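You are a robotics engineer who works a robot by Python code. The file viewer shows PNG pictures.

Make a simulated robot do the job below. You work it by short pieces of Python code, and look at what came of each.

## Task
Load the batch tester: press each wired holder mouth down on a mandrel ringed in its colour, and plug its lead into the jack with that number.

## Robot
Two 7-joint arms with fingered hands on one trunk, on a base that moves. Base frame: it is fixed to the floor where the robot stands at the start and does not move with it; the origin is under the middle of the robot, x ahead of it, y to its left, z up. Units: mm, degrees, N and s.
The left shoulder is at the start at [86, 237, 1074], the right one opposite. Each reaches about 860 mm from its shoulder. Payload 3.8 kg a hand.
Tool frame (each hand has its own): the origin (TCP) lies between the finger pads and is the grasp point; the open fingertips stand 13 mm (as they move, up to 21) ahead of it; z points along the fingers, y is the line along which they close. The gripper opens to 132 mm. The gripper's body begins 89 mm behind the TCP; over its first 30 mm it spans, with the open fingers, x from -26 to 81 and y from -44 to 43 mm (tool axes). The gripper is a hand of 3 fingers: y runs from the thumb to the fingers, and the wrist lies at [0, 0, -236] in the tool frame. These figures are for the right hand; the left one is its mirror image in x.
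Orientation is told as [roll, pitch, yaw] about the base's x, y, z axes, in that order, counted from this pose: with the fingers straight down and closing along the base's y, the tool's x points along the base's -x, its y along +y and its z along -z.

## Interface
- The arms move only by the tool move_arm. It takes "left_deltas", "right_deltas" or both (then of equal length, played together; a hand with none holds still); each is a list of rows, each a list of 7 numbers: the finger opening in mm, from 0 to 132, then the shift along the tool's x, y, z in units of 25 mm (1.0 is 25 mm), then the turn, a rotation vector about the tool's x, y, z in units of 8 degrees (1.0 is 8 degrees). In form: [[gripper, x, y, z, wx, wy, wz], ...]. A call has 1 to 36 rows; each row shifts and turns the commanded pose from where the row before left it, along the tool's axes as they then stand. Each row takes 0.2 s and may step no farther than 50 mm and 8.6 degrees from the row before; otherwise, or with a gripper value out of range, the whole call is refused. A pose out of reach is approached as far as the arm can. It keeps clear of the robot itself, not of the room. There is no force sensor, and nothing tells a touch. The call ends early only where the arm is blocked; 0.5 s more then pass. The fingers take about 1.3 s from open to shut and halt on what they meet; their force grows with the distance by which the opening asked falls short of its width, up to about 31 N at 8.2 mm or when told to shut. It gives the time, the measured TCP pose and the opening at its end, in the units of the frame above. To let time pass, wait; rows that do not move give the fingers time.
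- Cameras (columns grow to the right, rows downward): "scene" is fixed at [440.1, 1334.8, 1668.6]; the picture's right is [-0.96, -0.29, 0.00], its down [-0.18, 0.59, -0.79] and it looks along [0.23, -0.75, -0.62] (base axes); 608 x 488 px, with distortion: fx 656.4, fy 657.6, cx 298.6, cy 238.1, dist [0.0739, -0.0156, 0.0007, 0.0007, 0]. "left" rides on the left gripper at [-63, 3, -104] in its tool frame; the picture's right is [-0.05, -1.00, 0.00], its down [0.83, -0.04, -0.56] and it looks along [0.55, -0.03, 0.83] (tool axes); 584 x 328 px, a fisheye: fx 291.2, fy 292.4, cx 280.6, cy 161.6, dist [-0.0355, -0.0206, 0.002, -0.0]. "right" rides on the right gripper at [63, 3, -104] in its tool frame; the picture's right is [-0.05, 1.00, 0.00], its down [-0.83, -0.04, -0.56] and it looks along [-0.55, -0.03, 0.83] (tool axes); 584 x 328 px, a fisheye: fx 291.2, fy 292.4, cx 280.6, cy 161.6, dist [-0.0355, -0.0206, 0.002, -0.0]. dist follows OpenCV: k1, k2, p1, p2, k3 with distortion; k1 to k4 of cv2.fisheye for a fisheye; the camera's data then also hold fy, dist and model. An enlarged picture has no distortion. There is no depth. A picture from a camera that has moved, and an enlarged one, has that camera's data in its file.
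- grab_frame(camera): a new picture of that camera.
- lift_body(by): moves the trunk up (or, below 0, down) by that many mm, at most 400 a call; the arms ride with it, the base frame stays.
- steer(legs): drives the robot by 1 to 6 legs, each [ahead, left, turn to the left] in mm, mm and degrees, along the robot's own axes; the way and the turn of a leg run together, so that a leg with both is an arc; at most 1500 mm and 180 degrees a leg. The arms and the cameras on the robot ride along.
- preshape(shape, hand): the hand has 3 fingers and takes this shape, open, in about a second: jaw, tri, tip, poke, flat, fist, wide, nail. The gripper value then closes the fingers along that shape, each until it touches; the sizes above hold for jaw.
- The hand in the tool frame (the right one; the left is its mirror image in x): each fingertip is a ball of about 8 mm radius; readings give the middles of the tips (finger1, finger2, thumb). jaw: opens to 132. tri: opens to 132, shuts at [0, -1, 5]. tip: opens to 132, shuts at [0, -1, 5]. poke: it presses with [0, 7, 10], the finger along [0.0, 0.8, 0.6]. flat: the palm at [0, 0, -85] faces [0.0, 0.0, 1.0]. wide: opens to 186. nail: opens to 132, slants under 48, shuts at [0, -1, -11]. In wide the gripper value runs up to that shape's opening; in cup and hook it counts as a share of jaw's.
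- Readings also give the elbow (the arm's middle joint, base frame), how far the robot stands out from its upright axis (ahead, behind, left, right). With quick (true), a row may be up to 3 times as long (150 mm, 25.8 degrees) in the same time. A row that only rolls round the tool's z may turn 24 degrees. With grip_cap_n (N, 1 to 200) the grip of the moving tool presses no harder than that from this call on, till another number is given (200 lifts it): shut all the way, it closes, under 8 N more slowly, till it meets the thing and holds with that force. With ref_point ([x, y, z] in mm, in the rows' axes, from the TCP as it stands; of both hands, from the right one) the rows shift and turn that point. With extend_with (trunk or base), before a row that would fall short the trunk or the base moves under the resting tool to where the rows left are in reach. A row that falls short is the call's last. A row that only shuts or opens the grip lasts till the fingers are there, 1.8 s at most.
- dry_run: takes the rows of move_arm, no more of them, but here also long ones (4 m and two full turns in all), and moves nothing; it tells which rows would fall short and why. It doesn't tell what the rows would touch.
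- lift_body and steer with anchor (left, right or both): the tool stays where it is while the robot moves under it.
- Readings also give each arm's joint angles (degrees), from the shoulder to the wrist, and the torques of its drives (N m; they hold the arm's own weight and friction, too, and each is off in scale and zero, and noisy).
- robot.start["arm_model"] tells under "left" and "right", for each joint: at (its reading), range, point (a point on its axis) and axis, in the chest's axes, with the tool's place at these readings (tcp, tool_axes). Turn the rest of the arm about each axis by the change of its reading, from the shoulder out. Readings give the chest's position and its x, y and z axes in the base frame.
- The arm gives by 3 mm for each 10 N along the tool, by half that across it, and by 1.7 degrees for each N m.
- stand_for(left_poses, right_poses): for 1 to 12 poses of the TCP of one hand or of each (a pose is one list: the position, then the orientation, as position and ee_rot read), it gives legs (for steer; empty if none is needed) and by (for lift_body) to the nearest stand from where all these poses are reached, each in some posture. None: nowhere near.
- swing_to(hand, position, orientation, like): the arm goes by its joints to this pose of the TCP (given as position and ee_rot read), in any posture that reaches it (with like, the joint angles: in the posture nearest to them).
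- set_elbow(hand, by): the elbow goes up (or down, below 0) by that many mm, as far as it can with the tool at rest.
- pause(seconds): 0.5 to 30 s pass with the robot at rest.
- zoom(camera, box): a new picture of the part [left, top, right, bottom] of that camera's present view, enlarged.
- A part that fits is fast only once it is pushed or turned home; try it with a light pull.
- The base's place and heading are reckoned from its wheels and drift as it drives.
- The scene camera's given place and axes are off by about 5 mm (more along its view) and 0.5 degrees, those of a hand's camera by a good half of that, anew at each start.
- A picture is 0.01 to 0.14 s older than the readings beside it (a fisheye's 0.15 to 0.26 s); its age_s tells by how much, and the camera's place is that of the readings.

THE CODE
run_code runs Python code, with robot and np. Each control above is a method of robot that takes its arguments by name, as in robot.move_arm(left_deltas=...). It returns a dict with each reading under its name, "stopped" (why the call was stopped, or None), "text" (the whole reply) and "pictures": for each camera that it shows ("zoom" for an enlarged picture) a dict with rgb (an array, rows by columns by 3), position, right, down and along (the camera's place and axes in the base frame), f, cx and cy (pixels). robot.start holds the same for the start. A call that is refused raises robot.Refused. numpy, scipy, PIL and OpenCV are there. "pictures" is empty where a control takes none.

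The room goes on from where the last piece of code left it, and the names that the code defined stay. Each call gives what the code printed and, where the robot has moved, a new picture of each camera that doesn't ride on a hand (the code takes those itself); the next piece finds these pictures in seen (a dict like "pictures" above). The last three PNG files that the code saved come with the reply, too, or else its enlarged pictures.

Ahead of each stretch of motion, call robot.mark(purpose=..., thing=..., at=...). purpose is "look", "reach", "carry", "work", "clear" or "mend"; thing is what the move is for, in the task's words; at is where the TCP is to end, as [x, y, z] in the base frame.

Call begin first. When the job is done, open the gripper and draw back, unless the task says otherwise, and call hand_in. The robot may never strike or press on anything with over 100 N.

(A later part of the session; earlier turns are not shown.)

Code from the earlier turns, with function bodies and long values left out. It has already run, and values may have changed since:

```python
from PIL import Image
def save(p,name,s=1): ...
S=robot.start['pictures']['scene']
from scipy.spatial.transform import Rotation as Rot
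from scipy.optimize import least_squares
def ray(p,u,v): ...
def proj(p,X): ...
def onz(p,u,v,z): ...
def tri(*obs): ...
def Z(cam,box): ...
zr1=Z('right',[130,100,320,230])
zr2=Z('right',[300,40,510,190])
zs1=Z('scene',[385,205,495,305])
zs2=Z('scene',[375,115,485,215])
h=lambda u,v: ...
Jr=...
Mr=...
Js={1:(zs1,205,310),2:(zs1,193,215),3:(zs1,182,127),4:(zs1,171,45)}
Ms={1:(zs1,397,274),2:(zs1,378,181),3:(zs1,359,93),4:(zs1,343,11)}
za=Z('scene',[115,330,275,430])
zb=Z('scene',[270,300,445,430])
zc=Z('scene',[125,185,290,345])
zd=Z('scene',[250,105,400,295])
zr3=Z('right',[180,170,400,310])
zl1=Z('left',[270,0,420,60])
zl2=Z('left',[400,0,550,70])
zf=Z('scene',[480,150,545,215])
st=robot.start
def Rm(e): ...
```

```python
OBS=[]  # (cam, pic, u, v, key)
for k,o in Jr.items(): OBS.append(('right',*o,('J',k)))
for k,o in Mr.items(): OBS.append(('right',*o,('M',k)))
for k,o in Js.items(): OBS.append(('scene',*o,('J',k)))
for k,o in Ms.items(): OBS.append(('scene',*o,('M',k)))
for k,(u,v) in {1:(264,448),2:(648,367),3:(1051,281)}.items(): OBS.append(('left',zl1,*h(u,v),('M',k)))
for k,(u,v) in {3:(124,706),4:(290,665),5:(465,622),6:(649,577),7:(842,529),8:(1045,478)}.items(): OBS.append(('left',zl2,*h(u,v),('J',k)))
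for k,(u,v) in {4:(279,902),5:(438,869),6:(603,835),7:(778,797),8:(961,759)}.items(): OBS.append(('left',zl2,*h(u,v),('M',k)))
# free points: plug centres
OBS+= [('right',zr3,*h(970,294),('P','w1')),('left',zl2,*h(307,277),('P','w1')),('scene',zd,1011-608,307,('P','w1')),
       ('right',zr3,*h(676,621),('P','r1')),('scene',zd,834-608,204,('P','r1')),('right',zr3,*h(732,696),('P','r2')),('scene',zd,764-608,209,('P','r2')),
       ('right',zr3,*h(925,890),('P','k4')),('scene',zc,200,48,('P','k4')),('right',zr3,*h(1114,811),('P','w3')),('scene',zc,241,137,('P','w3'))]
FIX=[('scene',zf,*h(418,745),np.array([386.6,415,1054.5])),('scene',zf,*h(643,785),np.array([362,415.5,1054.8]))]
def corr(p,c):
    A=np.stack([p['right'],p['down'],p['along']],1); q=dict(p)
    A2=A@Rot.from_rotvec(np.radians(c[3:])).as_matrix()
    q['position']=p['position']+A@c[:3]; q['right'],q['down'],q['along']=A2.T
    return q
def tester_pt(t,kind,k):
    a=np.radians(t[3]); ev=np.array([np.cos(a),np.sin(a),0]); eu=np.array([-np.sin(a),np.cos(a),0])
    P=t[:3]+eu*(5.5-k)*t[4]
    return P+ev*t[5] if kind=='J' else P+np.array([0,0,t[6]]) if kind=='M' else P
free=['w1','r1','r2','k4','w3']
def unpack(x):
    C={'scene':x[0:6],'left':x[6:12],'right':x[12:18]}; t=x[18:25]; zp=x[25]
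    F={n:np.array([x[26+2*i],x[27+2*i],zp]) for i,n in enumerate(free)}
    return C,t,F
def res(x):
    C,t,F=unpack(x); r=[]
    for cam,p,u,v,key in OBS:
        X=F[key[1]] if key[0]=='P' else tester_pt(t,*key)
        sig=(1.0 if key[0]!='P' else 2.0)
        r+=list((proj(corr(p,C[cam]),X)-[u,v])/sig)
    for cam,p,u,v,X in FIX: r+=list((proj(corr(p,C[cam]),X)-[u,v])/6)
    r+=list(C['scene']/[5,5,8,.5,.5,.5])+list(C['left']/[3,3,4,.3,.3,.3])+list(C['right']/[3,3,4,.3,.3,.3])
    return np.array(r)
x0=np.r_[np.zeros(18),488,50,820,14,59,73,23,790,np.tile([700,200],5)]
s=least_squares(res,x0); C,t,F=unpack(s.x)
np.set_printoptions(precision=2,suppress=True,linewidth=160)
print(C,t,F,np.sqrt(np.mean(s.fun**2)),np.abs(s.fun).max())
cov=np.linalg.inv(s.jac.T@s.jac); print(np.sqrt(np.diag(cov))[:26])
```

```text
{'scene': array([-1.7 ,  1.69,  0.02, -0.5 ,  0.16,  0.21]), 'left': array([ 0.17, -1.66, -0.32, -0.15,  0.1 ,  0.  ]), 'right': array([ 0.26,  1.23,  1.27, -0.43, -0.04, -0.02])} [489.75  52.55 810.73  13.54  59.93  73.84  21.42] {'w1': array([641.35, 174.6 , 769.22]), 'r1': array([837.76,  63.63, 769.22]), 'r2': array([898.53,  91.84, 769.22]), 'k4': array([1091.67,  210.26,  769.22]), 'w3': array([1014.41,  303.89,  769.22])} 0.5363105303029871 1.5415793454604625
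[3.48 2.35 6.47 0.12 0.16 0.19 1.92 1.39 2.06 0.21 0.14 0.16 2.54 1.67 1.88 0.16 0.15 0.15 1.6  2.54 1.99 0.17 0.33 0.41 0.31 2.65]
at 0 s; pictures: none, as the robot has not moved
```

```python
cs=lambda p:corr(p,C['scene'])
ZT=762.0
a=np.radians(t[3]); EV=np.array([np.cos(a),np.sin(a),0]); EU=np.array([-np.sin(a),np.cos(a),0]); EZ=np.array([0,0,1.]); O=t[:3].copy()
def tf(P): P=np.array(P)-O; return np.array([P@EV,P@EU,P[2]+O[2]])
# nipple end (cord side), holder centre, plug centre
H={'k1':((zb,1040-608,115),(zb,1128-608,130),(za,578,-3)),
   'k2':((za,510,131),(za,412,126),(zb,1007-608,239)),
   'k3':((zb,633-608,292),(zb,725-608,297),(za,83,244)),
   'r3':((za,544,333),(za,438,329),(zb,1076-608,404)),
   'w2':((zd,881-608,414),(zd,937-608,426),(zc,295,195)),
   'w3':((zc,174,355),(zc,156,412),(zc,241,137)),
   'k4':((zc,140,240),(zc,121,291),(zc,200,48)),
   'w1':((zd,1017-608,152),(zd,1016-608,125),(zd,1011-608,307)),
   'r1':((zd,843-608,72),(zd,846-608,45),(zd,834-608,204)),
   'r2':((zd,791-608,77),(zd,795-608,49),(zd,764-608,209))}
HP={}
for n,(a_,b_,c_) in H.items():
    N=onz(cs(a_[0]),*a_[1:],ZT+19.5); B=onz(cs(b_[0]),*b_[1:],ZT+19.5); P=onz(cs(c_[0]),*c_[1:],ZT+7)
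    HP[n]=(B,N,P); d=N-B
    print(n,'centre',B,'table',tf(B)[:2],'cord dir',round(np.degrees(np.arctan2(d[1],d[0])),1),'len',round(np.linalg.norm(d),1),'plug',P,tf(P)[:2],round(np.linalg.norm(P-N)))
Sc=cs(S)
for nm,(u,v) in {'tableFL':(530,446),'tableBL':(79,425),'tableFR':(421,9),'box1':(283,256),'box2':(334,259),'sign1':(247,192),'sign2':(169,190),'tester':(402,298),'tester2':(483,302),'tray':(311,20)}.items():
    P=onz(Sc,u,v,ZT); print(nm,P,tf(P))
print('box top',[tf(tri((corr(zr3,C['right']),*h(*a_)),(cs(zd),b_[0]-608,b_[1]))[0]) for a_,b_ in [((1030,681),(832,238)),((1040,504),(958,250))]])
print('tester corners',[tf(onz(cs(p),u,v,t[2])) for p,u,v in [(zs1,130,375),(zs1,533,391),(zs2,710-608,49),(zs2,1004-608,56)]])
o,d=ray(cs(zs1),120,452); B=onz(cs(zs1),130,375,t[2]); print('bottom',tf(o+d*np.linalg.norm((B-o)[:2])/np.linalg.norm(d[:2])))
```

```text
k1 centre [472.95 473.36 781.5 ] table [ 82.17 413.05] cord dir 3.3 len 46.4 plug [758.46 500.65 769.  ] [366.13 372.75] 241
k2 centre [800.86 614.6  781.5 ] table [434.02 473.61] cord dir -167.0 len 46.1 plug [520.72 554.2  769.  ] [147.53 480.46] 241
k3 centre [644.43 641.13 781.5 ] table [288.15 536.02] cord dir 12.9 len 45.1 plug [921.86 713.31 769.  ] [574.77 541.25] 242
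r3 centre [746.56 719.44 781.5 ] table [405.78 588.24] cord dir -165.8 len 45.9 plug [469.99 644.58 769.  ] [119.37 580.2 ] 241
w2 centre [662.77 356.63 781.5 ] table [239.39 255.13] cord dir -1.3 len 46.4 plug [950.75 353.47 769.  ] [518.63 184.64] 242
w3 centre [942.35 585.11 781.5 ] table [564.68 411.81] cord dir -76.7 len 50.1 plug [1014.96  303.31  769.  ] [569.32 120.84] 241
k4 centre [1013.77  491.67  781.5 ] table [612.24 304.26] cord dir -77.2 len 51.3 plug [1092.21  209.33  769.  ] [622.42  11.4 ] 242
w1 centre [ 700.21 -107.07  781.5 ] table [ 167.25 -204.45] cord dir 103.4 len 50.5 plug [642.99 171.86 769.  ] [176.9   80.12] 235
r1 centre [ 910.98 -215.63  781.5 ] table [ 346.74 -359.34] cord dir 103.7 len 58.4 plug [838.73  62.82 769.  ] [341.68 -71.71] 230
r2 centre [ 960.9  -191.39  781.5 ] table [ 400.95 -347.45] cord dir 104.2 len 60.0 plug [899.66  90.   769.  ] [407.28 -59.55] 228
tableFL [274.04 644.26 762.  ] [-71.21 625.76 762.  ]
tableBL [971.34 815.49 762.  ] [646.8  629.01 762.  ]
tableFR [  730.48 -1237.51   762.  ] [  -67.94 -1310.58   762.  ]
box1 [785.84 318.89 762.  ] [350.21 189.63 762.  ]
box2 [679.   296.94 762.  ] [241.2  193.29 762.  ]
sign1 [943.3  115.59 762.  ] [455.7  -44.88 762.  ]
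sign2 [1127.29  162.53  762.  ] [645.56 -42.31 762.  ]
tester [520.69 373.1  762.  ] [105.11 304.4  762.  ]
tester2 [367.87 337.93 762.  ] [-51.7  305.98 762.  ]
tray [ 1106.18 -1011.89   762.  ] [  350.14 -1179.16   762.  ]
box top [array([333.94,  74.66, 832.76]), array([225.82,  86.49, 832.81])]
tester corners [array([106.69, 311.47, 810.73]), array([-50.79, 311.82, 810.73]), array([ 107.07, -305.17,  810.73]), array([ -51.81, -306.31,  810.73])]
bottom [106.6  311.48 768.77]
at 0 s; pictures: none, as the robot has not moved
```

```python
def eul(R): return Rot.from_matrix(R@np.diag([-1.,1,-1])).as_euler('xyz',degrees=True)
def unit(v): v=np.array(v,float); return v/np.linalg.norm(v)
def graspR(hand,c,alpha,camcord=True):
    # c: unit direction mouth->cord (any direction), hand leans toward the cord by alpha; 'up' side n
    c=unit(c); n=unit(EZ-c*(EZ@c)); al=np.radians(alpha)
    z=-(n*np.cos(al)+c*np.sin(al)); cam=c*np.cos(al)-n*np.sin(al)
    if not camcord: cam=-cam
    x=cam if hand=='right' else -cam
    return np.stack([x,np.cross(z,x),z],1)
def placeR(hand,az,tilt,camup=True):
    # wrist lies toward azimuth az (deg, table frame: 0=+v, 90=+u), hand tilted from vertical
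    w=EV*np.cos(np.radians(az))+EU*np.sin(np.radians(az)); tl=np.radians(tilt)
    z=-(EZ*np.cos(tl)+w*np.sin(tl)); cam=EZ*np.sin(tl)-w*np.cos(tl)
    if not camup: cam=-cam
    x=cam if hand=='right' else -cam
    return np.stack([x,np.cross(z,x),z],1)
for n in ['k4','w3','k2','r3','k3','w2','k1','r2','r1','w1']:
    B,N,P=HP[n]
    for hand in ('left','right'):
        for al in (0,30):
            pose=list(B)+list(eul(graspR(hand,N-B,al)))
            try:
                r=robot.stand_for(**{hand+'_poses':[[float(v) for v in pose]]}); print(n,hand,al,r['text'].replace('\n',' | '))
            except robot.Refused as e: print(n,hand,al,'ref',e)
```

```text
k4 left 0 legs: [[450.0, 975.0, 0.0], [0.0, 0.0, -90.0]] | by: -100.0
k4 left 30 legs: None | by: None
k4 right 0 legs: [[600.0, 1050.0, 0.0]] | by: 0.0
k4 right 30 legs: [[600.0, 1050.0, 0.0]] | by: -100.0
w3 left 0 legs: [[450.0, 975.0, 0.0], [0.0, 0.0, -60.0]] | by: 0.0
w3 left 30 legs: [[450.0, 975.0, 0.0], [0.0, 0.0, -90.0]] | by: -100.0
w3 right 0 legs: [[450.0, 975.0, 0.0]] | by: 0.0
w3 right 30 legs: [[450.0, 975.0, 0.0]] | by: -100.0
k2 left 0 legs: [[150.0, 225.0, 0.0], [0.0, 0.0, -30.0]] | by: -100.0
k2 left 30 legs: [[150.0, 150.0, 0.0]] | by: 0.0
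k2 right 0 legs: [[150.0, 225.0, 0.0], [0.0, 0.0, 90.0]] | by: -100.0
k2 right 30 legs: [[150.0, 225.0, 0.0], [0.0, 0.0, 60.0]] | by: -100.0
r3 left 0 legs: [[75.0, 375.0, 0.0], [0.0, 0.0, -30.0]] | by: -100.0
r3 left 30 legs: [[150.0, 150.0, 0.0]] | by: -100.0
r3 right 0 legs: [[150.0, 900.0, 0.0]] | by: -100.0
r3 right 30 legs: [[75.0, 375.0, 0.0], [0.0, 0.0, 60.0]] | by: 0.0
k3 left 0 legs: [[150.0, 150.0, 0.0]] | by: 0.0
k3 left 30 legs: [[150.0, 225.0, 0.0], [0.0, 0.0, -15.0]] | by: -100.0
k3 right 0 legs: [[150.0, 225.0, 0.0], [0.0, 0.0, 60.0]] | by: -100.0
k3 right 30 legs: [[225.0, 975.0, 0.0]] | by: 0.0
w2 left 0 legs: [[75.0, 0.0, 0.0]] | by: -100.0
w2 left 30 legs: [[150.0, 75.0, 0.0], [0.0, 0.0, -15.0]] | by: 0.0
w2 right 0 legs: [[150.0, 225.0, 0.0], [0.0, 0.0, 15.0]] | by: 0.0
w2 right 30 legs: [[150.0, 225.0, 0.0], [0.0, 0.0, 30.0]] | by: -200.0
k1 left 0 legs: [] | by: 0.0
k1 left 30 legs: [[75.0, 75.0, 0.0]] | by: 0.0
k1 right 0 legs: [[150.0, 225.0, 0.0], [0.0, 0.0, 15.0]] | by: 0.0
k1 right 30 legs: [[150.0, 225.0, 0.0], [0.0, 0.0, 30.0]] | by: 0.0
r2 left 0 legs: [[300.0, -375.0, 0.0], [0.0, 0.0, -15.0]] | by: -100.0
r2 left 30 legs: [[225.0, -150.0, 0.0], [0.0, 0.0, -30.0]] | by: -200.0
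r2 right 0 legs: [[225.0, -75.0, 0.0], [0.0, 0.0, 60.0]] | by: 0.0
r2 right 30 legs: [[225.0, -75.0, 0.0], [0.0, 0.0, 30.0]] | by: -200.0
r1 left 0 legs: [[300.0, -375.0, 0.0], [0.0, 0.0, -15.0]] | by: 0.0
r1 left 30 legs: [[225.0, -150.0, 0.0], [0.0, 0.0, -30.0]] | by: 0.0
r1 right 0 legs: [[225.0, -75.0, 0.0], [0.0, 0.0, 30.0]] | by: 0.0
r1 right 30 legs: [[225.0, -75.0, 0.0], [0.0, 0.0, 30.0]] | by: 0.0
w1 left 0 legs: [[225.0, -75.0, 0.0]] | by: 0.0
w1 left 30 legs: [[150.0, -75.0, 0.0]] | by: 0.0
w1 right 0 legs: [[150.0, 0.0, 0.0]] | by: 0.0
w1 right 30 legs: [[150.0, 75.0, 0.0]] | by: 0.0
at 0 s; pictures: scene
```

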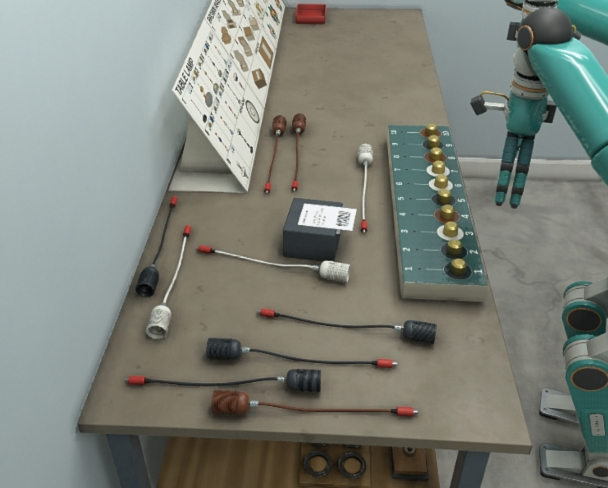

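```python
import time
zg=Z('scene',[440,260,608,488]); zh=Z('left',[280,50,500,250])
Image.fromarray(np.hstack([np.pad(zg['rgb'],((0,584-zg['rgb'].shape[0]),(0,0),(0,0))),zh['rgb']])).save('a.png')
zp=Z('scene',[350,385,430,440]); zq=Z('scene',[195,375,275,430])
Image.fromarray(np.hstack([zp['rgb'],zq['rgb']])).save('b.png')
zw=Z('scene',[60,180,260,470]); save(zw,'c.png',2)
```

```text
at 0 s; pictures: a.png, b.png, c.png
```

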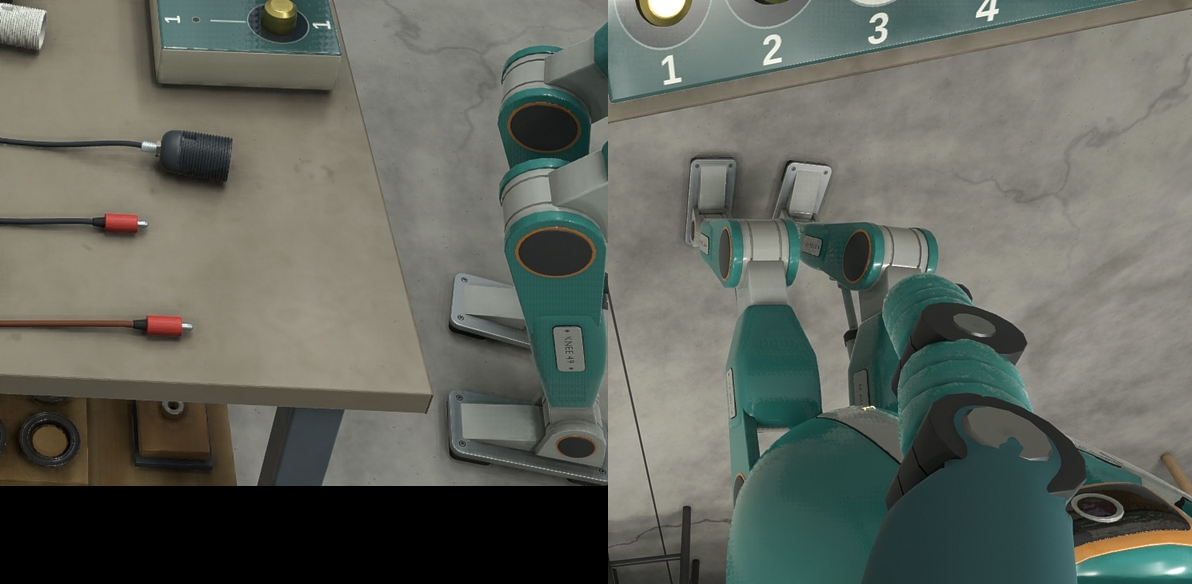

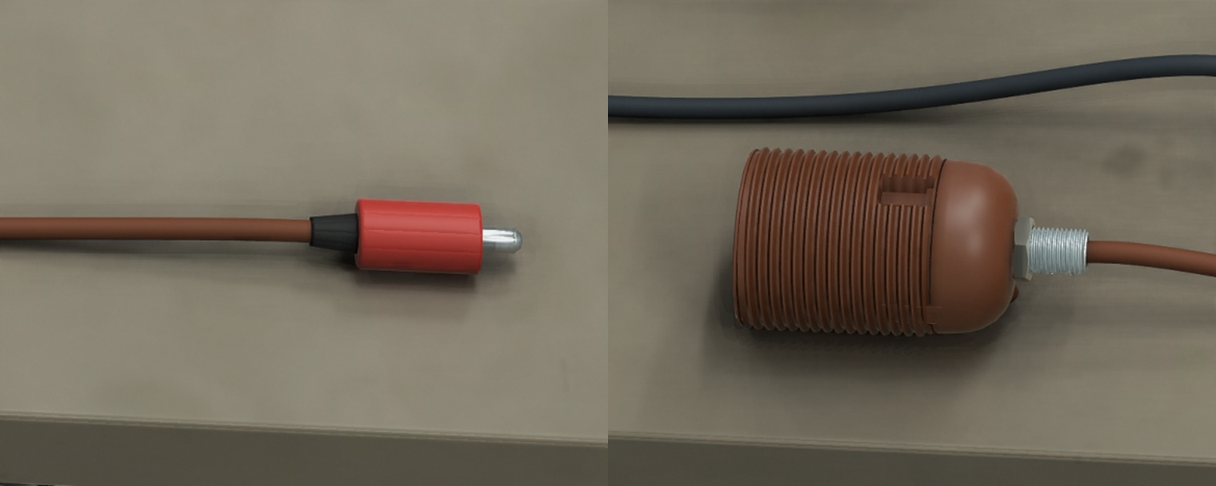

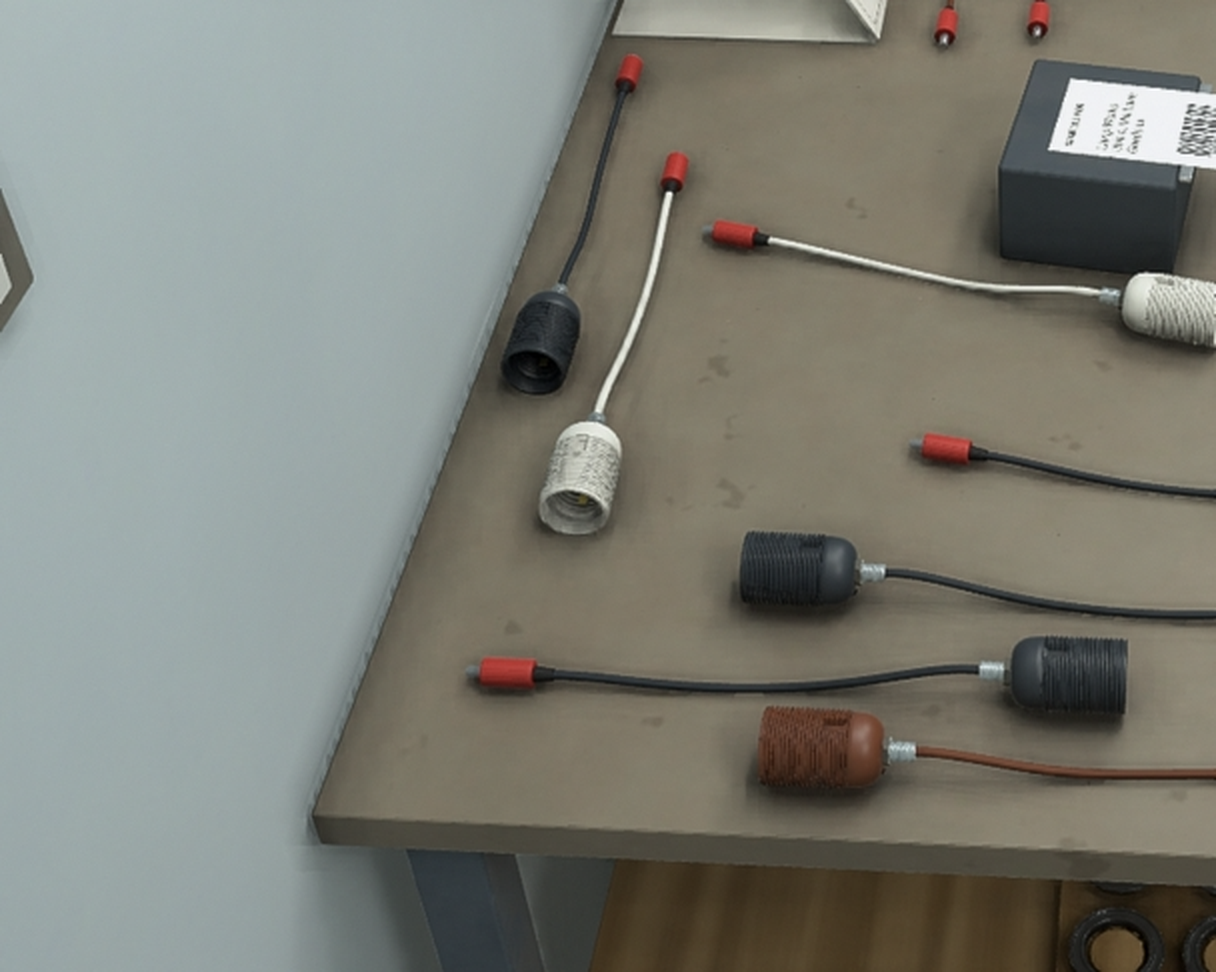

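```python
def sc(p,X): return ((X-p['position'])@p['along'])/p['f']
sp=sc(zp,HP['r3'][2]); sq=sc(zq,HP['r3'][0]); print('plug len',125*sp,'dia',71*sp,'pin',40*sp,23*sp,'boot',47*sp,'cord',23*sp)
print('holder len',(1017-737)*sq,'thread',(936-737)*sq,'dia',178*sq,'nipple end',(1087-737)*sq)
cl=lambda p:corr(p,C['left'])
print('toe L',onz(cl(zh),712-608,160,20),'toe R',onz(cl(zh),808-608,163,20), onz(cs(zg),448,420,30))
print('knee L outer',tri((cl(zh),726-608,255),(cs(zg),556,252)))
AM=robot.start['arm_model']
def fk(hand,q,all_=False):
    m=AM[hand]; R=np.eye(3); p=np.zeros(3); pts=[]; axs=[]
    for i in range(7):
        a=unit(m['axis'][i]); o=np.array(m['point'][i]); pts.append(R@o+p); axs.append(R@a)
        Ri=Rot.from_rotvec(a*np.radians(q[i]-m['at'][i])).as_matrix()
        p=p+R@(o-Ri@o); R=R@Ri
    T=R@np.array(m['tcp'])+p; RT=R@np.array(m['tool_axes']).T
    return (T,RT,np.array(pts),np.array(axs)) if all_ else (T,RT)
CH0=np.array(st['chest position']); CA0=np.array(st['chest axes']).T
for hand in ('left','right'):
    T,RT,pts,axs=fk(hand,AM[hand]['at'],True); print(hand,CA0@T+CH0); print(pts@CA0.T+CH0)
    T,RT,pts,axs=fk(hand,[0]*7,True); print(pts,axs,T,RT)
```

```text
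plug len 26.897110490740815 dia 15.277558758740783 pin 8.607075357037061 4.94906833029631 boot 10.113313544518546 cord 4.94906833029631
holder len 60.43923096974329 thread 42.95502486778184 dia 38.42208254505109 nipple end 75.54903871217911
toe L [107.28 107.64  20.  ] toe R [111.65 -96.49  20.  ] [112.66 115.15  30.  ]
knee L outer (array([ 78.74, 145.6 , 414.71]), [0.0, 0.0])
left [ 374.85  342.2  1060.45]
[[  59.76  173.9  1065.69]
 [  86.98  236.7  1074.37]
 [ 111.38  328.2  1094.09]
 [ 190.57  532.1  1157.19]
 [ 260.75  485.6  1210.62]
 [ 374.86  342.4  1296.76]
 [ 374.9   342.3  1241.75]]
[[  20.    173.9     0.  ]
 [  20.04  242.89   -0.02]
 [  20.    242.88  -96.75]
 [  49.59  242.85 -322.48]
 [  20.05  242.84 -417.7 ]
 [  20.06  242.84 -620.06]
 [  20.    242.83 -675.07]] [[ 0.   -0.96 -0.3 ]
 [ 1.   -0.    0.  ]
 [-0.    0.    1.  ]
 [ 0.   -1.    0.  ]
 [-0.    0.    1.  ]
 [-0.   -1.    0.  ]
 [-0.    0.    1.  ]] [  20.09  242.82 -856.37] [[ 0.  1.  0.]
 [ 1. -0. -0.]
 [-0.  0. -1.]]
right [ 372.34   16.   1057.01]
[[  59.76 -173.9  1065.69]
 [  88.36 -233.3  1086.21]
 [ 181.28 -248.3  1108.57]
 [ 399.17 -256.9  1173.74]
 [ 409.57 -168.4  1218.56]
 [ 372.44   15.9  1293.28]
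 [ 372.38   15.9  1238.32]]
[[  20.   -173.9     0.  ]
 [  20.03 -242.95    0.01]
 [  20.01 -242.86  -96.73]
 [  49.57 -242.91 -322.38]
 [  20.02 -242.87 -417.65]
 [  19.96 -242.89 -619.96]
 [  19.94 -242.83 -674.92]] [[ 0.   -0.96  0.3 ]
 [-1.   -0.    0.  ]
 [ 0.    0.   -1.  ]
 [ 0.   -1.   -0.  ]
 [-0.    0.   -1.  ]
 [ 0.   -1.   -0.  ]
 [-0.    0.   -1.  ]] [  19.94 -242.82 -856.22] [[-0.  1. -0.]
 [ 1.  0.  0.]
 [ 0. -0. -1.]]
at 0 s; pictures: none, as the robot has not moved
```

```python
zk=Z('scene',[240,385,400,430]); zk2=Z('scene',[135,355,295,400])
def trace(p,u0,u1,v0,dark=True):
    g=p['rgb'].astype(float); out=[]; v=v0
    for u in range(u0,u1,12 if u1>u0 else -12):
        col=g[int(v)-14:int(v)+15,u-1:u+2].mean(1)
        s_=(col[:,0]-col[:,1]) if not dark else (col[:,2]-col[:,0])
        w=np.clip(s_-(s_.max()+s_.min())/2,0,None); v=int(v)-14+(w*np.arange(29)).sum()/w.sum(); out.append((u,v))
    return out
for n,p,dark in (('r3',zk,False),('k3',zk2,True)):
    B,N,P=HP[n]; p=cs(p); a_=proj(p,N); b_=proj(p,P); sg=1 if b_[0]>a_[0] else -1
    d=unit((P-N)*[1,1,0]); nn=np.cross(d,EZ); o_=[]
    for u,v in trace(p,int(a_[0])+8*sg,int(b_[0])-60*sg,a_[1],dark):
        o,r=ray(p,u,v); X=o+r*((N-o)@nn)/(r@nn); o_.append(((X-N)@d,X[2]-ZT))
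    print(n,np.round(np.array(o_)[::2].T,1))
```

```text
r3 [[  3.3  13.6  23.9  34.2  44.6  55.   65.4  75.8  86.2  96.6 107.  117.4 127.7 138.1 148.5 158.8 169.2 179.5 189.8 200.2 210.5]
 [ 20.6  19.6  17.7  15.1  12.4  10.    8.3   7.1   6.5   6.3   6.5   7.    7.5   7.9   8.4   8.7   9.    9.3   9.4   9.7   9.8]]
k3 [[  3.9  14.7  25.5  36.3  47.3  58.2  69.2  80.2  91.2 102.2 113.1 124.1 135.  145.9 156.7 167.5 178.3 189.1 199.8 210.6]
 [ 20.1  19.7  17.7  15.1  12.1   9.3   6.6   4.5   2.7   1.6   0.9   0.4   0.3   0.7   1.3   2.3   3.5   4.8   6.1   7. ]]
at 0 s; pictures: 065_zoom.png, 066_zoom.png
```

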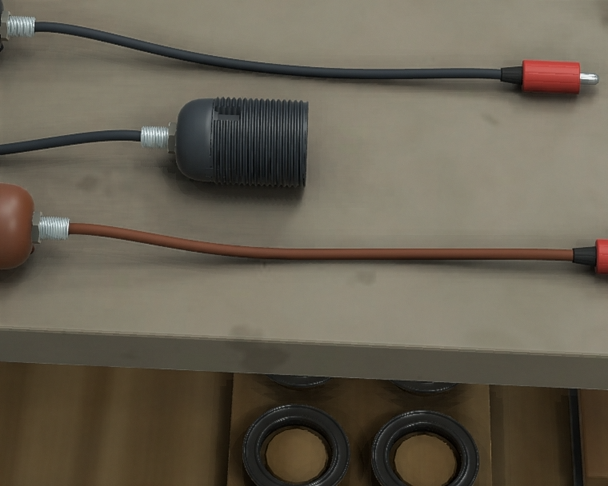

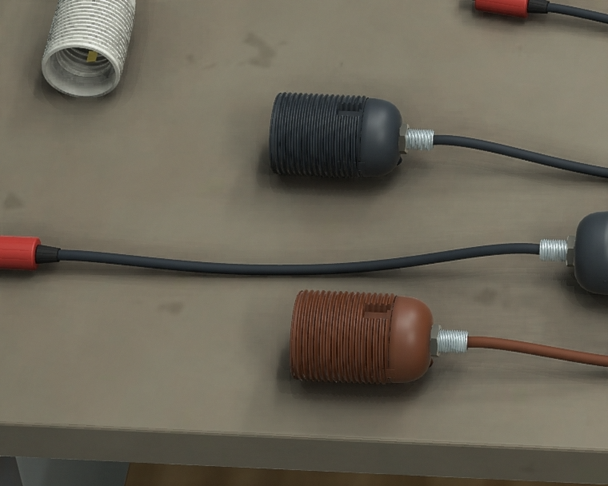

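```python
def rod(a,th):
    K=np.array([[0,-a[2],a[1]],[a[2],0,-a[0]],[-a[1],a[0],0]]); return np.eye(3)+np.sin(th)*K+(1-np.cos(th))*K@K
MD={h_:dict(ax=[unit(a) for a in AM[h_]['axis']],pt=np.array(AM[h_]['point']),at=np.array(AM[h_]['at']),rg=np.array(AM[h_]['range']),tcp=np.array(AM[h_]['tcp']),RT=Rot.from_matrix(np.array(AM[h_]['tool_axes']).T).as_matrix()) for h_ in AM}
def fk(hand,q):
    m=MD[hand]; R=np.eye(3); p=np.zeros(3); pts=[]; axs=[]
    for i in range(7):
        a=m['ax'][i]; o=m['pt'][i]; pts.append(R@o+p); axs.append(R@a)
        Ri=rod(a,np.radians(q[i]-m['at'][i])); p=p+R@(o-Ri@o); R=R@Ri
    return R@m['tcp']+p,R@m['RT'],np.array(pts),np.array(axs)
def ik(hand,P,R,q0,it=60):
    m=MD[hand]; q=np.array(q0,float); lo,hi=m['rg'].T; mid=(lo+hi)/2; half=(hi-lo)/2
    for i in range(it):
        T,RT,pts,axs=fk(hand,q); e=np.r_[(P-T)/200,Rot.from_matrix(R@RT.T).as_rotvec()]
        J=np.vstack([np.cross(axs,T-pts).T/200,axs.T]); Ji=J.T@np.linalg.inv(J@J.T+1e-3*np.eye(6))
        g=-((q-mid)/half)**5*0.15 if i<it-8 else np.zeros(7)
        dq=Ji@e+(np.eye(7)-Ji@J)@g; dq*=min(1,0.4/max(np.abs(dq).max(),1e-9))
        q=np.clip(q+np.degrees(dq),lo,hi)
    T,RT,pts,axs=fk(hand,q); err=np.linalg.norm(P-T)+200*np.linalg.norm(Rot.from_matrix(R@RT.T).as_rotvec())
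    return q,err,np.minimum(q-lo,hi-q).min(),pts
def Rz(d): return Rot.from_euler('z',d,degrees=True).as_matrix()
TW=lambda v,u,z: np.array([O[0],O[1],0])+EV*v+EU*u+EZ*z
def chest(stand):
    v,u,hd=stand; Rb=Rz(hd+t[3]); return TW(v,u,0)+Rb@CH0, Rb@CA0
QN={'left':[30,30,-10,90,-60,60,0],'right':[30,30,-10,90,-60,60,0]}
def test(hand,stand,P,R,q0=None,it=60):
    c,A=chest(stand); q,err,mg,pts=ik(hand,A.T@(P-c),A.T@R,MD[hand]['at'] if q0 is None else q0,it)
    W=pts@A.T+c
    return q,err,mg,W
def roll_about(R,c,deg): return Rot.from_rotvec(unit(c)*np.radians(deg)).as_matrix()@R
ZP=t[2]
np.set_printoptions(precision=0,suppress=True,linewidth=170)
for stand in [(-480,-100,0),(-480,0,0),(-420,0,0),(-420,100,0),(-400,0,20),(-400,100,20),(-350,0,35),(-350,100,35),(-350,150,0),(-300,200,0)]:
    print(stand)
    for az in (160,135):
        q,e,m,W=test('left',stand,TW(0,0,ZP+30),placeR('left',az,85)); print('  A',az,q,round(e,1),round(m),'elbow',tf(W[3]))
    for az in (-20,):
        q,e,m,W=test('right',stand,TW(74,0,ZP+22),placeR('right',az,30,False),q0=[91,99,-26,116,-61,115,-38]); print('  B',az,q,round(e,1),round(m),'elbow',tf(W[3]))
        q,e,m,W=test('right',stand,TW(74,0,ZP+22),placeR('right',az,30,False)); print('  B flip',az,q,round(e,1),round(m),'elbow',tf(W[3]))
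```

```text
(-480, -100, 0)
  A 160 [ 130.   20. -147.  141. -164.  115.   78.] 111.1 0 elbow [ -76.   75. 1129.]
  A 135 [  19.   39.  -13.  129. -127.   22. -107.] 0.0 15 elbow [-407.  335.  803.]
  B -20 [115.   9. -72.  25. -69. 101. -28.] 30.1 14 elbow [ -88. -223. 1059.]
  B flip -20 [ 115.    5.  -57.   16.   95. -104. -172.] 159.6 0 elbow [ -97. -201. 1056.]
(-480, 0, 0)
  A 160 [ 139.   -0. -147.  128. -164.  110.   88.] 22.6 0 elbow [-123.   62. 1144.]
  A 135 [  22.   11.  -16.  128. -142.   38. -116.] 0.0 16 elbow [-413.  287.  743.]
  B -20 [115.  22. -86.  35. -56.  99. -33.] 0.0 16 elbow [ -70. -192. 1071.]
  B flip -20 [ 107.   19.  -54.   35.   93. -109. -172.] 131.5 0 elbow [ -74. -190. 1034.]
(-420, 0, 0)
  A 160 [ 143.  -16. -147.  134. -148.  115.  102.] 13.6 0 elbow [-117.   -6. 1128.]
  A 135 [  10.    8.  -18.  136. -143.   39. -121.] 0.0 8 elbow [-421.  276.  749.]
  B -20 [114.  35. -86.  66. -55.  89. -18.] 0.0 26 elbow [  -9. -263. 1084.]
  B flip -20 [  97.   27.  -49.   65.   95. -109. -172.] 65.4 0 elbow [ -20. -253.  992.]
(-420, 100, 0)
  A 160 [ 146.  -15. -134.  121. -147.  107.   84.] 0.0 8 elbow [-123.   92. 1144.]
  A 135 [  11.   -9.  -29.  127. -159.   39. -125.] 0.0 5 elbow [-423.  276.  754.]
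  B -20 [112.  50. -87.  76. -55.  90. -23.] 0.0 25 elbow [ -27. -244. 1094.]
  B flip -20 [  89.   39.  -42.   75.   95. -114. -172.] 78.3 0 elbow [ -39. -230.  977.]
(-400, 0, 20)
  A 160 [ 149.  -19. -139.  126. -164.  107.   87.] 0.7 0 elbow [-131.   72. 1147.]
  A 135 [  25.   10.  -35.  126. -142.   39. -117.] 0.0 18 elbow [-415.  283.  741.]
  B -20 [ 99.  70. -73.  99. -60.  82.  -2.] 0.0 33 elbow [  64. -311. 1078.]
  B flip -20 [  78.   59.  -40.   98.  105. -101. -172.] 9.9 0 elbow [  53. -303.  983.]
(-400, 100, 20)
  A 160 [ 147.  -20. -125.  112. -161.  101.   70.] 0.0 3 elbow [-135.  165. 1135.]
  A 135 [  21.   -7.  -43.  117. -156.   39. -121.] 0.0 8 elbow [-417.  282.  747.]
  B -20 [ 90.  84. -68. 104. -59.  85. -12.] 0.0 30 elbow [  22. -286. 1090.]
  B flip -20 [  59.   63.  -18.  103.  102. -112. -172.] 31.2 0 elbow [   9. -266.  950.]
(-350, 0, 35)
  A 160 [ 157.  -23. -131.  125. -164.  107.   85.] 73.7 0 elbow [-129.  101. 1163.]
  A 135 [  31.   12.  -48.  125. -140.   38. -116.] 0.0 19 elbow [-414.  287.  744.]
  B -20 [ 70.  95. -50. 123. -60.  73.   6.] 0.0 21 elbow [ 123. -327. 1097.]
  B flip -20 [  44.   77.  -13.  122.  109.  -93. -165.] 0.0 7 elbow [ 114. -327.  989.]
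(-350, 100, 35)
  A 160 [ 151.  -23. -118.  112. -164.  101.   66.] 79.2 0 elbow [-122.  207. 1144.]
  A 135 [  22.   -4.  -56.  117. -153.   40. -121.] 0.0 11 elbow [-418.  279.  745.]
  B -20 [ 54. 116. -49. 126. -48.  65. -18.] 0.0 18 elbow [  61. -269. 1184.]
  B flip -20 [  16.   71.   19.  124.  108. -106. -172.] 8.4 0 elbow [  44. -291.  957.]
(-350, 150, 0)
  A 160 [ 148.  -23. -123.  115. -138.  111.   80.] 0.9 0 elbow [ -92.  110. 1130.]
  A 135 [ 153.  -23. -138.  127. -164.  108.   90.] 5.1 0 elbow [ -97.  110. 1148.]
  B -20 [106.  64. -82.  98. -59.  86. -16.] 0.0 29 elbow [   3. -271. 1095.]
  B flip -20 [  77.   49.  -35.   97.  100. -115. -172.] 48.3 0 elbow [ -11. -249.  951.]
(-300, 200, 0)
  A 160 [ 142.  -23. -115.  106. -140.  115.   68.] 46.7 0 elbow [ -35.  162. 1111.]
  A 135 [ 149.  -23. -126.  121. -163.  108.   75.] 1.0 0 elbow [ -44.  160. 1134.]
  B -20 [100.  76. -77. 111. -61.  86. -16.] 0.0 29 elbow [   7. -274. 1095.]
  B flip -20 [  66.   56.  -26.  110.  103. -115. -172.] 49.4 0 elbow [  -7. -247.  938.]
at 0 s; pictures: none, as the robot has not moved
```

```python
from scipy.spatial.transform import Slerp
def rows_from(P0,R0,poses,grips):
    rows=[]; P,R=np.array(P0,float),R0
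    for (P1,R1),g in zip(poses,grips):
        d=R.T@(P1-P)/25; w=np.degrees(Rot.from_matrix(R.T@R1).as_rotvec())/8
        rows.append([float(np.clip(g,0,132))]+[float(v) for v in d]+[float(v) for v in w]); P,R=np.array(P1,float),R1
    return rows
def cur(r,hand): return np.array(r[hand+'_position']),Rm(r[hand+'_ee_rot'])
def rel(stand,P,R,base=(0,0,0)):
    # pose as it would be if the robot stood at 'stand' but expressed for the robot standing at base
    v,u,hd=stand; Rb=Rz(hd+t[3]); Rn=Rz(base[2])
    return Rn@(Rb.T@(P-TW(v,u,0)))+[base[0],base[1],0],Rn@Rb.T@R
P0,R0=cur(st,'left')
for stand,az,tl in [((-420,100,0),120,60),((-350,150,0),110,60),((-350,150,0),110,75),((-400,0,20),135,75)]:
    W=[rel(stand,TW(0,0,ZP+170),placeR('left',az,tl)),rel(stand,TW(0,0,ZP+30),placeR('left',az,tl))]
    r=robot.dry_run(left_deltas=rows_from(P0,R0,W,[60,60])); print(stand,az,tl,{k:v for k,v in r.items() if k not in('pictures','text')})
```

```text
(-420, 100, 0) 120 60 {'stopped': None, 'left hand would fall short': 'row 1, 2 (row 1: the arm would meet the other arm; short by 67.0 mm and 12.0 degrees; another posture of the arm reaches the last pose; with extend_with the robot looks for a place from which the rows are in reach)', 'left fingertips at the last pose, as now bent (base frame)': [[489.0, -72.0, 849.0], [483.0, -61.0, 828.0], [356.0, -140.0, 839.0]]}
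(-350, 150, 0) 110 60 {'stopped': None, 'left hand would fall short': 'row 1, 2 (row 1: joint 4, 6 at its end (1 is at the shoulder); short by 233.0 mm and 42.0 degrees; another posture of the arm reaches the last pose; with extend_with the robot looks for a place from which the rows are in reach)', 'left fingertips at the last pose, as now bent (base frame)': [[422.0, -134.0, 849.0], [418.0, -123.0, 828.0], [280.0, -178.0, 839.0]]}
(-350, 150, 0) 110 75 {'stopped': None, 'left hand would fall short': 'row 1, 2 (row 1: joint 4, 6 at its end (1 is at the shoulder); short by 291.0 mm and 57.0 degrees; another posture of the arm reaches the last pose; with extend_with the robot looks for a place from which the rows are in reach)', 'left fingertips at the last pose, as now bent (base frame)': [[421.0, -132.0, 851.0], [419.0, -126.0, 828.0], [280.0, -179.0, 840.0]]}
(-400, 0, 20) 135 75 {'stopped': None, 'left hand would fall short': 'row 1, 2 (row 1: joint 4, 6 at its end (1 is at the shoulder); short by 273.0 mm and 54.0 degrees; another posture of the arm reaches the last pose; with extend_with the robot looks for a place from which the rows are in reach)', 'left fingertips at the last pose, as now bent (base frame)': [[446.0, -112.0, 851.0], [443.0, -107.0, 828.0], [309.0, -171.0, 840.0]]}
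at 0 s; pictures: scene
```

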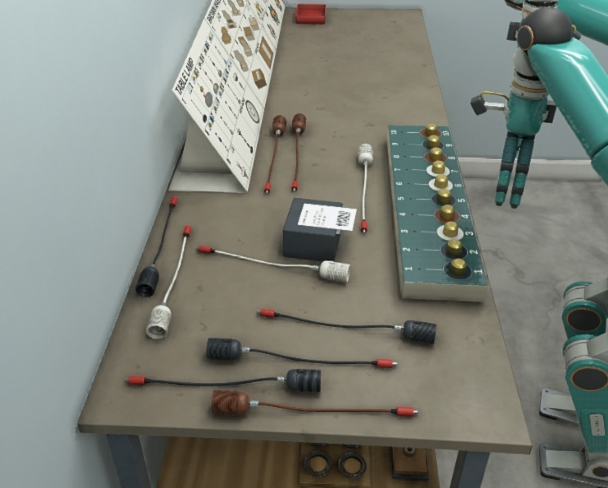

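```python
def swivel(hand,pts,A):
    S_,E_,W_=pts[1],pts[3],pts[5]; n=unit(W_-S_); dn=A.T@np.array([0,0,-1.]); d=unit(dn-n*(dn@n)); o=np.cross(n,d)*(1 if hand=='left' else -1)
    e=E_-S_; return np.degrees(np.arctan2(e@o,e@d))
def iks(hand,P,R,psi,A,q0,it=25):
    q=np.array(q0,float)
    for i in range(it):
        T,RT,pts,axs=fk(hand,q); ps=swivel(hand,pts,A)
        e=np.r_[(P-T)/200,Rot.from_matrix(R@RT.T).as_rotvec(),np.radians((psi-ps+180)%360-180)]
        if np.abs(e).max()<1e-3: return q,True,pts
        J=np.zeros((7,7)); J[:3]=np.cross(axs,T-pts).T/200; J[3:6]=axs.T
        for j in range(4):
            p2=pts.copy(); p2[j+1:]+=1e-4*np.cross(axs[j],pts[j+1:]-pts[j]); J[6,j]=np.radians((swivel(hand,p2,A)-ps+180)%360-180)/1e-4
        dq=J.T@np.linalg.solve(J@J.T+1e-4*np.eye(7),e); dq*=min(1,0.6/np.abs(dq).max()); q+=np.degrees(dq); q[3]=max(q[3],12)
    return q,False,pts
def canon(q):
    q=q.copy()
    if q[5]<0: q[4]+=180; q[5]*=-1; q[6]+=180
    return (q+180)%360-180
def scan(hand,stand,P,R,psis=(30,50,70,90,110,130),show=True):
    c,A=chest(stand); q=np.array([70,60,-40,90,-60,80,-30.]); out=[]
    for psi in psis:
        q1,ok,pts=iks(hand,A.T@(P-c),A.T@R,psi,A,q)
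        if ok: q=q1
        qc=canon(q1); lo,hi=MD[hand]['rg'].T; mg=np.minimum(qc-lo,hi-qc)
        out.append((psi,ok,qc,mg.min() if ok else -99,tf(A@pts[3]+c)))
    return out
def brief(o): return ' '.join(f"{p}:{'--' if not ok else int(m)}[{int(q[3])},{int(q[4])},{int(q[5])},{int(q[6])}]" for p,ok,q,m,E in o)
print(swivel('left',fk('left',MD['left']['at'])[2],CA0),swivel('right',fk('right',MD['right']['at'])[2],CA0))
for stand in [(-470,50,0),(-470,200,0),(-400,200,0),(-330,250,0),(-330,350,0),(-420,150,20),(-330,350,-20)]:
    print(stand)
    for az,tl in ((110,50),(135,50),(110,65)):
        print('  A',az,tl,brief(scan('left',stand,TW(0,0,ZP+33),placeR('left',az,tl))))
    print('  B      ',brief(scan('right',stand,TW(74,0,ZP+22),placeR('right',-25,28,False))))
```

```text
78.35018792936157 82.82322041082755
(-470, 50, 0)
  A 110 50 30:22[121,-128,83,-99] 50:22[121,-122,68,-88] 70:21[122,-119,53,-77] 90:21[122,-121,37,-64] 110:21[122,-134,22,-40] 130:-15[122,179,14,15]
  A 135 50 30:6[129,-157,88,-70] 50:11[130,-152,80,-53] 70:13[130,-149,71,-36] 90:12[131,-151,62,-18] 110:7[131,-156,53,2] 130:-1[130,-165,47,25]
  A 110 65 30:22[121,-123,63,-108] 50:21[122,-121,48,-96] 70:21[122,-125,33,-81] 90:19[123,-144,19,-51] 110:0[123,163,16,9] 130:20[122,130,26,52]
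  B       30:-10[55,-119,125,-22] 50:-1[55,-100,116,-18] 70:8[56,-82,106,-17] 90:18[56,-65,96,-20] 110:26[56,-48,88,-26] 130:30[56,-30,81,-33]
(-470, 200, 0)
  A 110 50 30:21[104,-142,76,-89] 50:28[104,-135,65,-76] 70:33[105,-130,53,-63] 90:34[105,-129,40,-48] 110:28[105,-135,28,-28] 130:5[105,-158,18,7]
  A 135 50 30:-5[108,-169,85,-61] 50:3[108,-160,80,-44] 70:10[109,-153,74,-28] 90:15[109,-148,65,-12] 110:17[109,-146,56,4] 130:15[109,-148,47,22]
  A 110 65 30:22[107,-141,56,-93] 50:22[107,-141,46,-76] 70:16[108,-147,36,-55] 90:2[108,-161,28,-26] 110:-11[108,175,26,10] 130:8[108,155,30,45]
  B       30:-18[62,-121,133,-33] 50:-8[63,-101,123,-28] 70:2[63,-84,112,-28] 90:13[63,-68,101,-30] 110:22[63,-52,92,-36] 130:27[63,-35,84,-44]
(-400, 200, 0)
  A 110 50 30:15[116,-148,81,-81] 50:21[116,-142,71,-65] 70:23[117,-140,60,-50] 90:22[117,-141,48,-33] 110:15[117,-148,38,-11] 130:0[117,-163,30,17]
  A 135 50 30:-10[117,-174,92,-55] 50:-1[118,-165,89,-37] 70:6[118,-157,84,-20] 90:11[118,-152,76,-3] 110:15[118,-148,67,13] 130:15[118,-148,58,30]
  A 110 65 30:11[119,-152,60,-83] 50:9[119,-154,52,-64] 70:3[120,-160,45,-41] 90:-8[120,-172,40,-15] 110:-10[120,174,40,13] 130:1[119,162,44,39]
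  B       30:-24[86,-109,139,-17] 50:-10[86,-92,125,-13] 70:4[87,-79,110,-14] 90:18[87,-66,96,-19] 110:31[87,-53,83,-26] 130:22[87,-37,73,-37]
(-330, 250, 0)
  A 110 50 30:5[116,-158,84,-71] 50:11[117,-152,76,-54] 70:15[117,-148,67,-38] 90:16[117,-147,58,-20] 110:13[117,-150,48,-1] 130:5[117,-158,41,21]
  A 135 50 30:-13[114,177,97,-47] 50:-6[114,-170,96,-29] 70:3[114,-160,92,-12] 90:12[114,-151,84,3] 110:18[114,-145,75,19] 130:22[114,-141,64,34]
  A 110 65 30:-2[120,-166,63,-70] 50:-4[120,-168,59,-49] 70:-7[121,-171,56,-28] 90:-12[121,-176,54,-6] 110:-14[121,178,54,16] 130:-9[120,173,55,38]
  B       30:-29[103,-99,144,-9] 50:-13[103,-86,128,-8] 70:3[104,-76,111,-11] 90:18[105,-66,96,-16] 110:33[105,-56,81,-25] 130:13[104,-42,68,-36]
(-330, 350, 0)
  A 110 50 30:2[94,-161,76,-70] 50:10[95,-153,70,-54] 70:16[95,-147,62,-40] 90:21[95,-142,53,-24] 110:22[95,-141,43,-8] 130:19[95,-144,34,11]
  A 135 50 30:-11[89,175,88,-44] 50:-7[90,-171,87,-29] 70:4[90,-159,83,-15] 90:14[90,-148,77,-1] 110:15[90,-139,68,11] 130:13[90,-131,57,23]
  A 110 65 30:-6[100,-170,58,-66] 50:-5[100,-169,55,-47] 70:-5[100,-169,52,-27] 90:-6[101,-170,50,-7] 110:-9[100,-173,47,14] 130:-13[100,-177,46,36]
  B       30:-34[97,-107,149,-30] 50:-18[97,-91,133,-25] 70:-3[97,-79,118,-27] 90:11[98,-69,103,-31] 110:26[99,-58,88,-38] 130:7[98,-45,75,-49]
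(-420, 150, 20)
  A 110 50 30:22[102,-136,76,-96] 50:31[102,-129,64,-84] 70:38[103,-123,50,-72] 90:40[103,-122,36,-59] 110:36[103,-127,23,-41] 130:6[102,-157,12,2]
  A 135 50 30:0[108,-163,82,-66] 50:7[109,-156,77,-50] 70:13[109,-150,69,-34] 90:16[109,-147,60,-17] 110:16[109,-147,51,0] 130:12[109,-151,42,20]
  A 110 65 30:27[105,-133,57,-101] 50:32[105,-131,44,-87] 70:28[105,-135,32,-68] 90:12[106,-151,22,-38] 110:-8[106,172,18,10] 130:20[105,143,25,53]
  B       30:-25[101,-99,140,-4] 50:-9[101,-86,124,-3] 70:6[101,-76,108,-5] 90:21[101,-65,93,-11] 110:36[103,-54,78,-19] 130:5[101,-39,66,-31]
(-330, 350, -20)
  A 110 50 30:-4[111,-168,86,-61] 50:3[111,-160,81,-45] 70:10[112,-153,74,-28] 90:14[112,-149,66,-12] 110:15[112,-148,57,4] 130:13[112,-150,47,23]
  A 135 50 30:-7[104,171,100,-40] 50:-10[105,-174,100,-23] 70:2[105,-161,97,-6] 90:14[105,-149,90,8] 110:24[105,-139,80,22] 130:28[105,-132,68,34]
  A 110 65 30:-15[115,-179,68,-58] 50:-13[116,-177,67,-39] 70:-12[116,-176,67,-19] 90:-11[116,-175,65,0] 110:-10[116,-174,64,19] 130:-10[116,-174,62,39]
  B       30:-27[75,-121,142,-43] 50:-15[75,-101,130,-36] 70:-2[75,-85,117,-36] 90:9[76,-71,105,-38] 110:21[76,-56,93,-44] 130:26[76,-41,83,-53]
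at 0 s; pictures: none, as the robot has not moved
```

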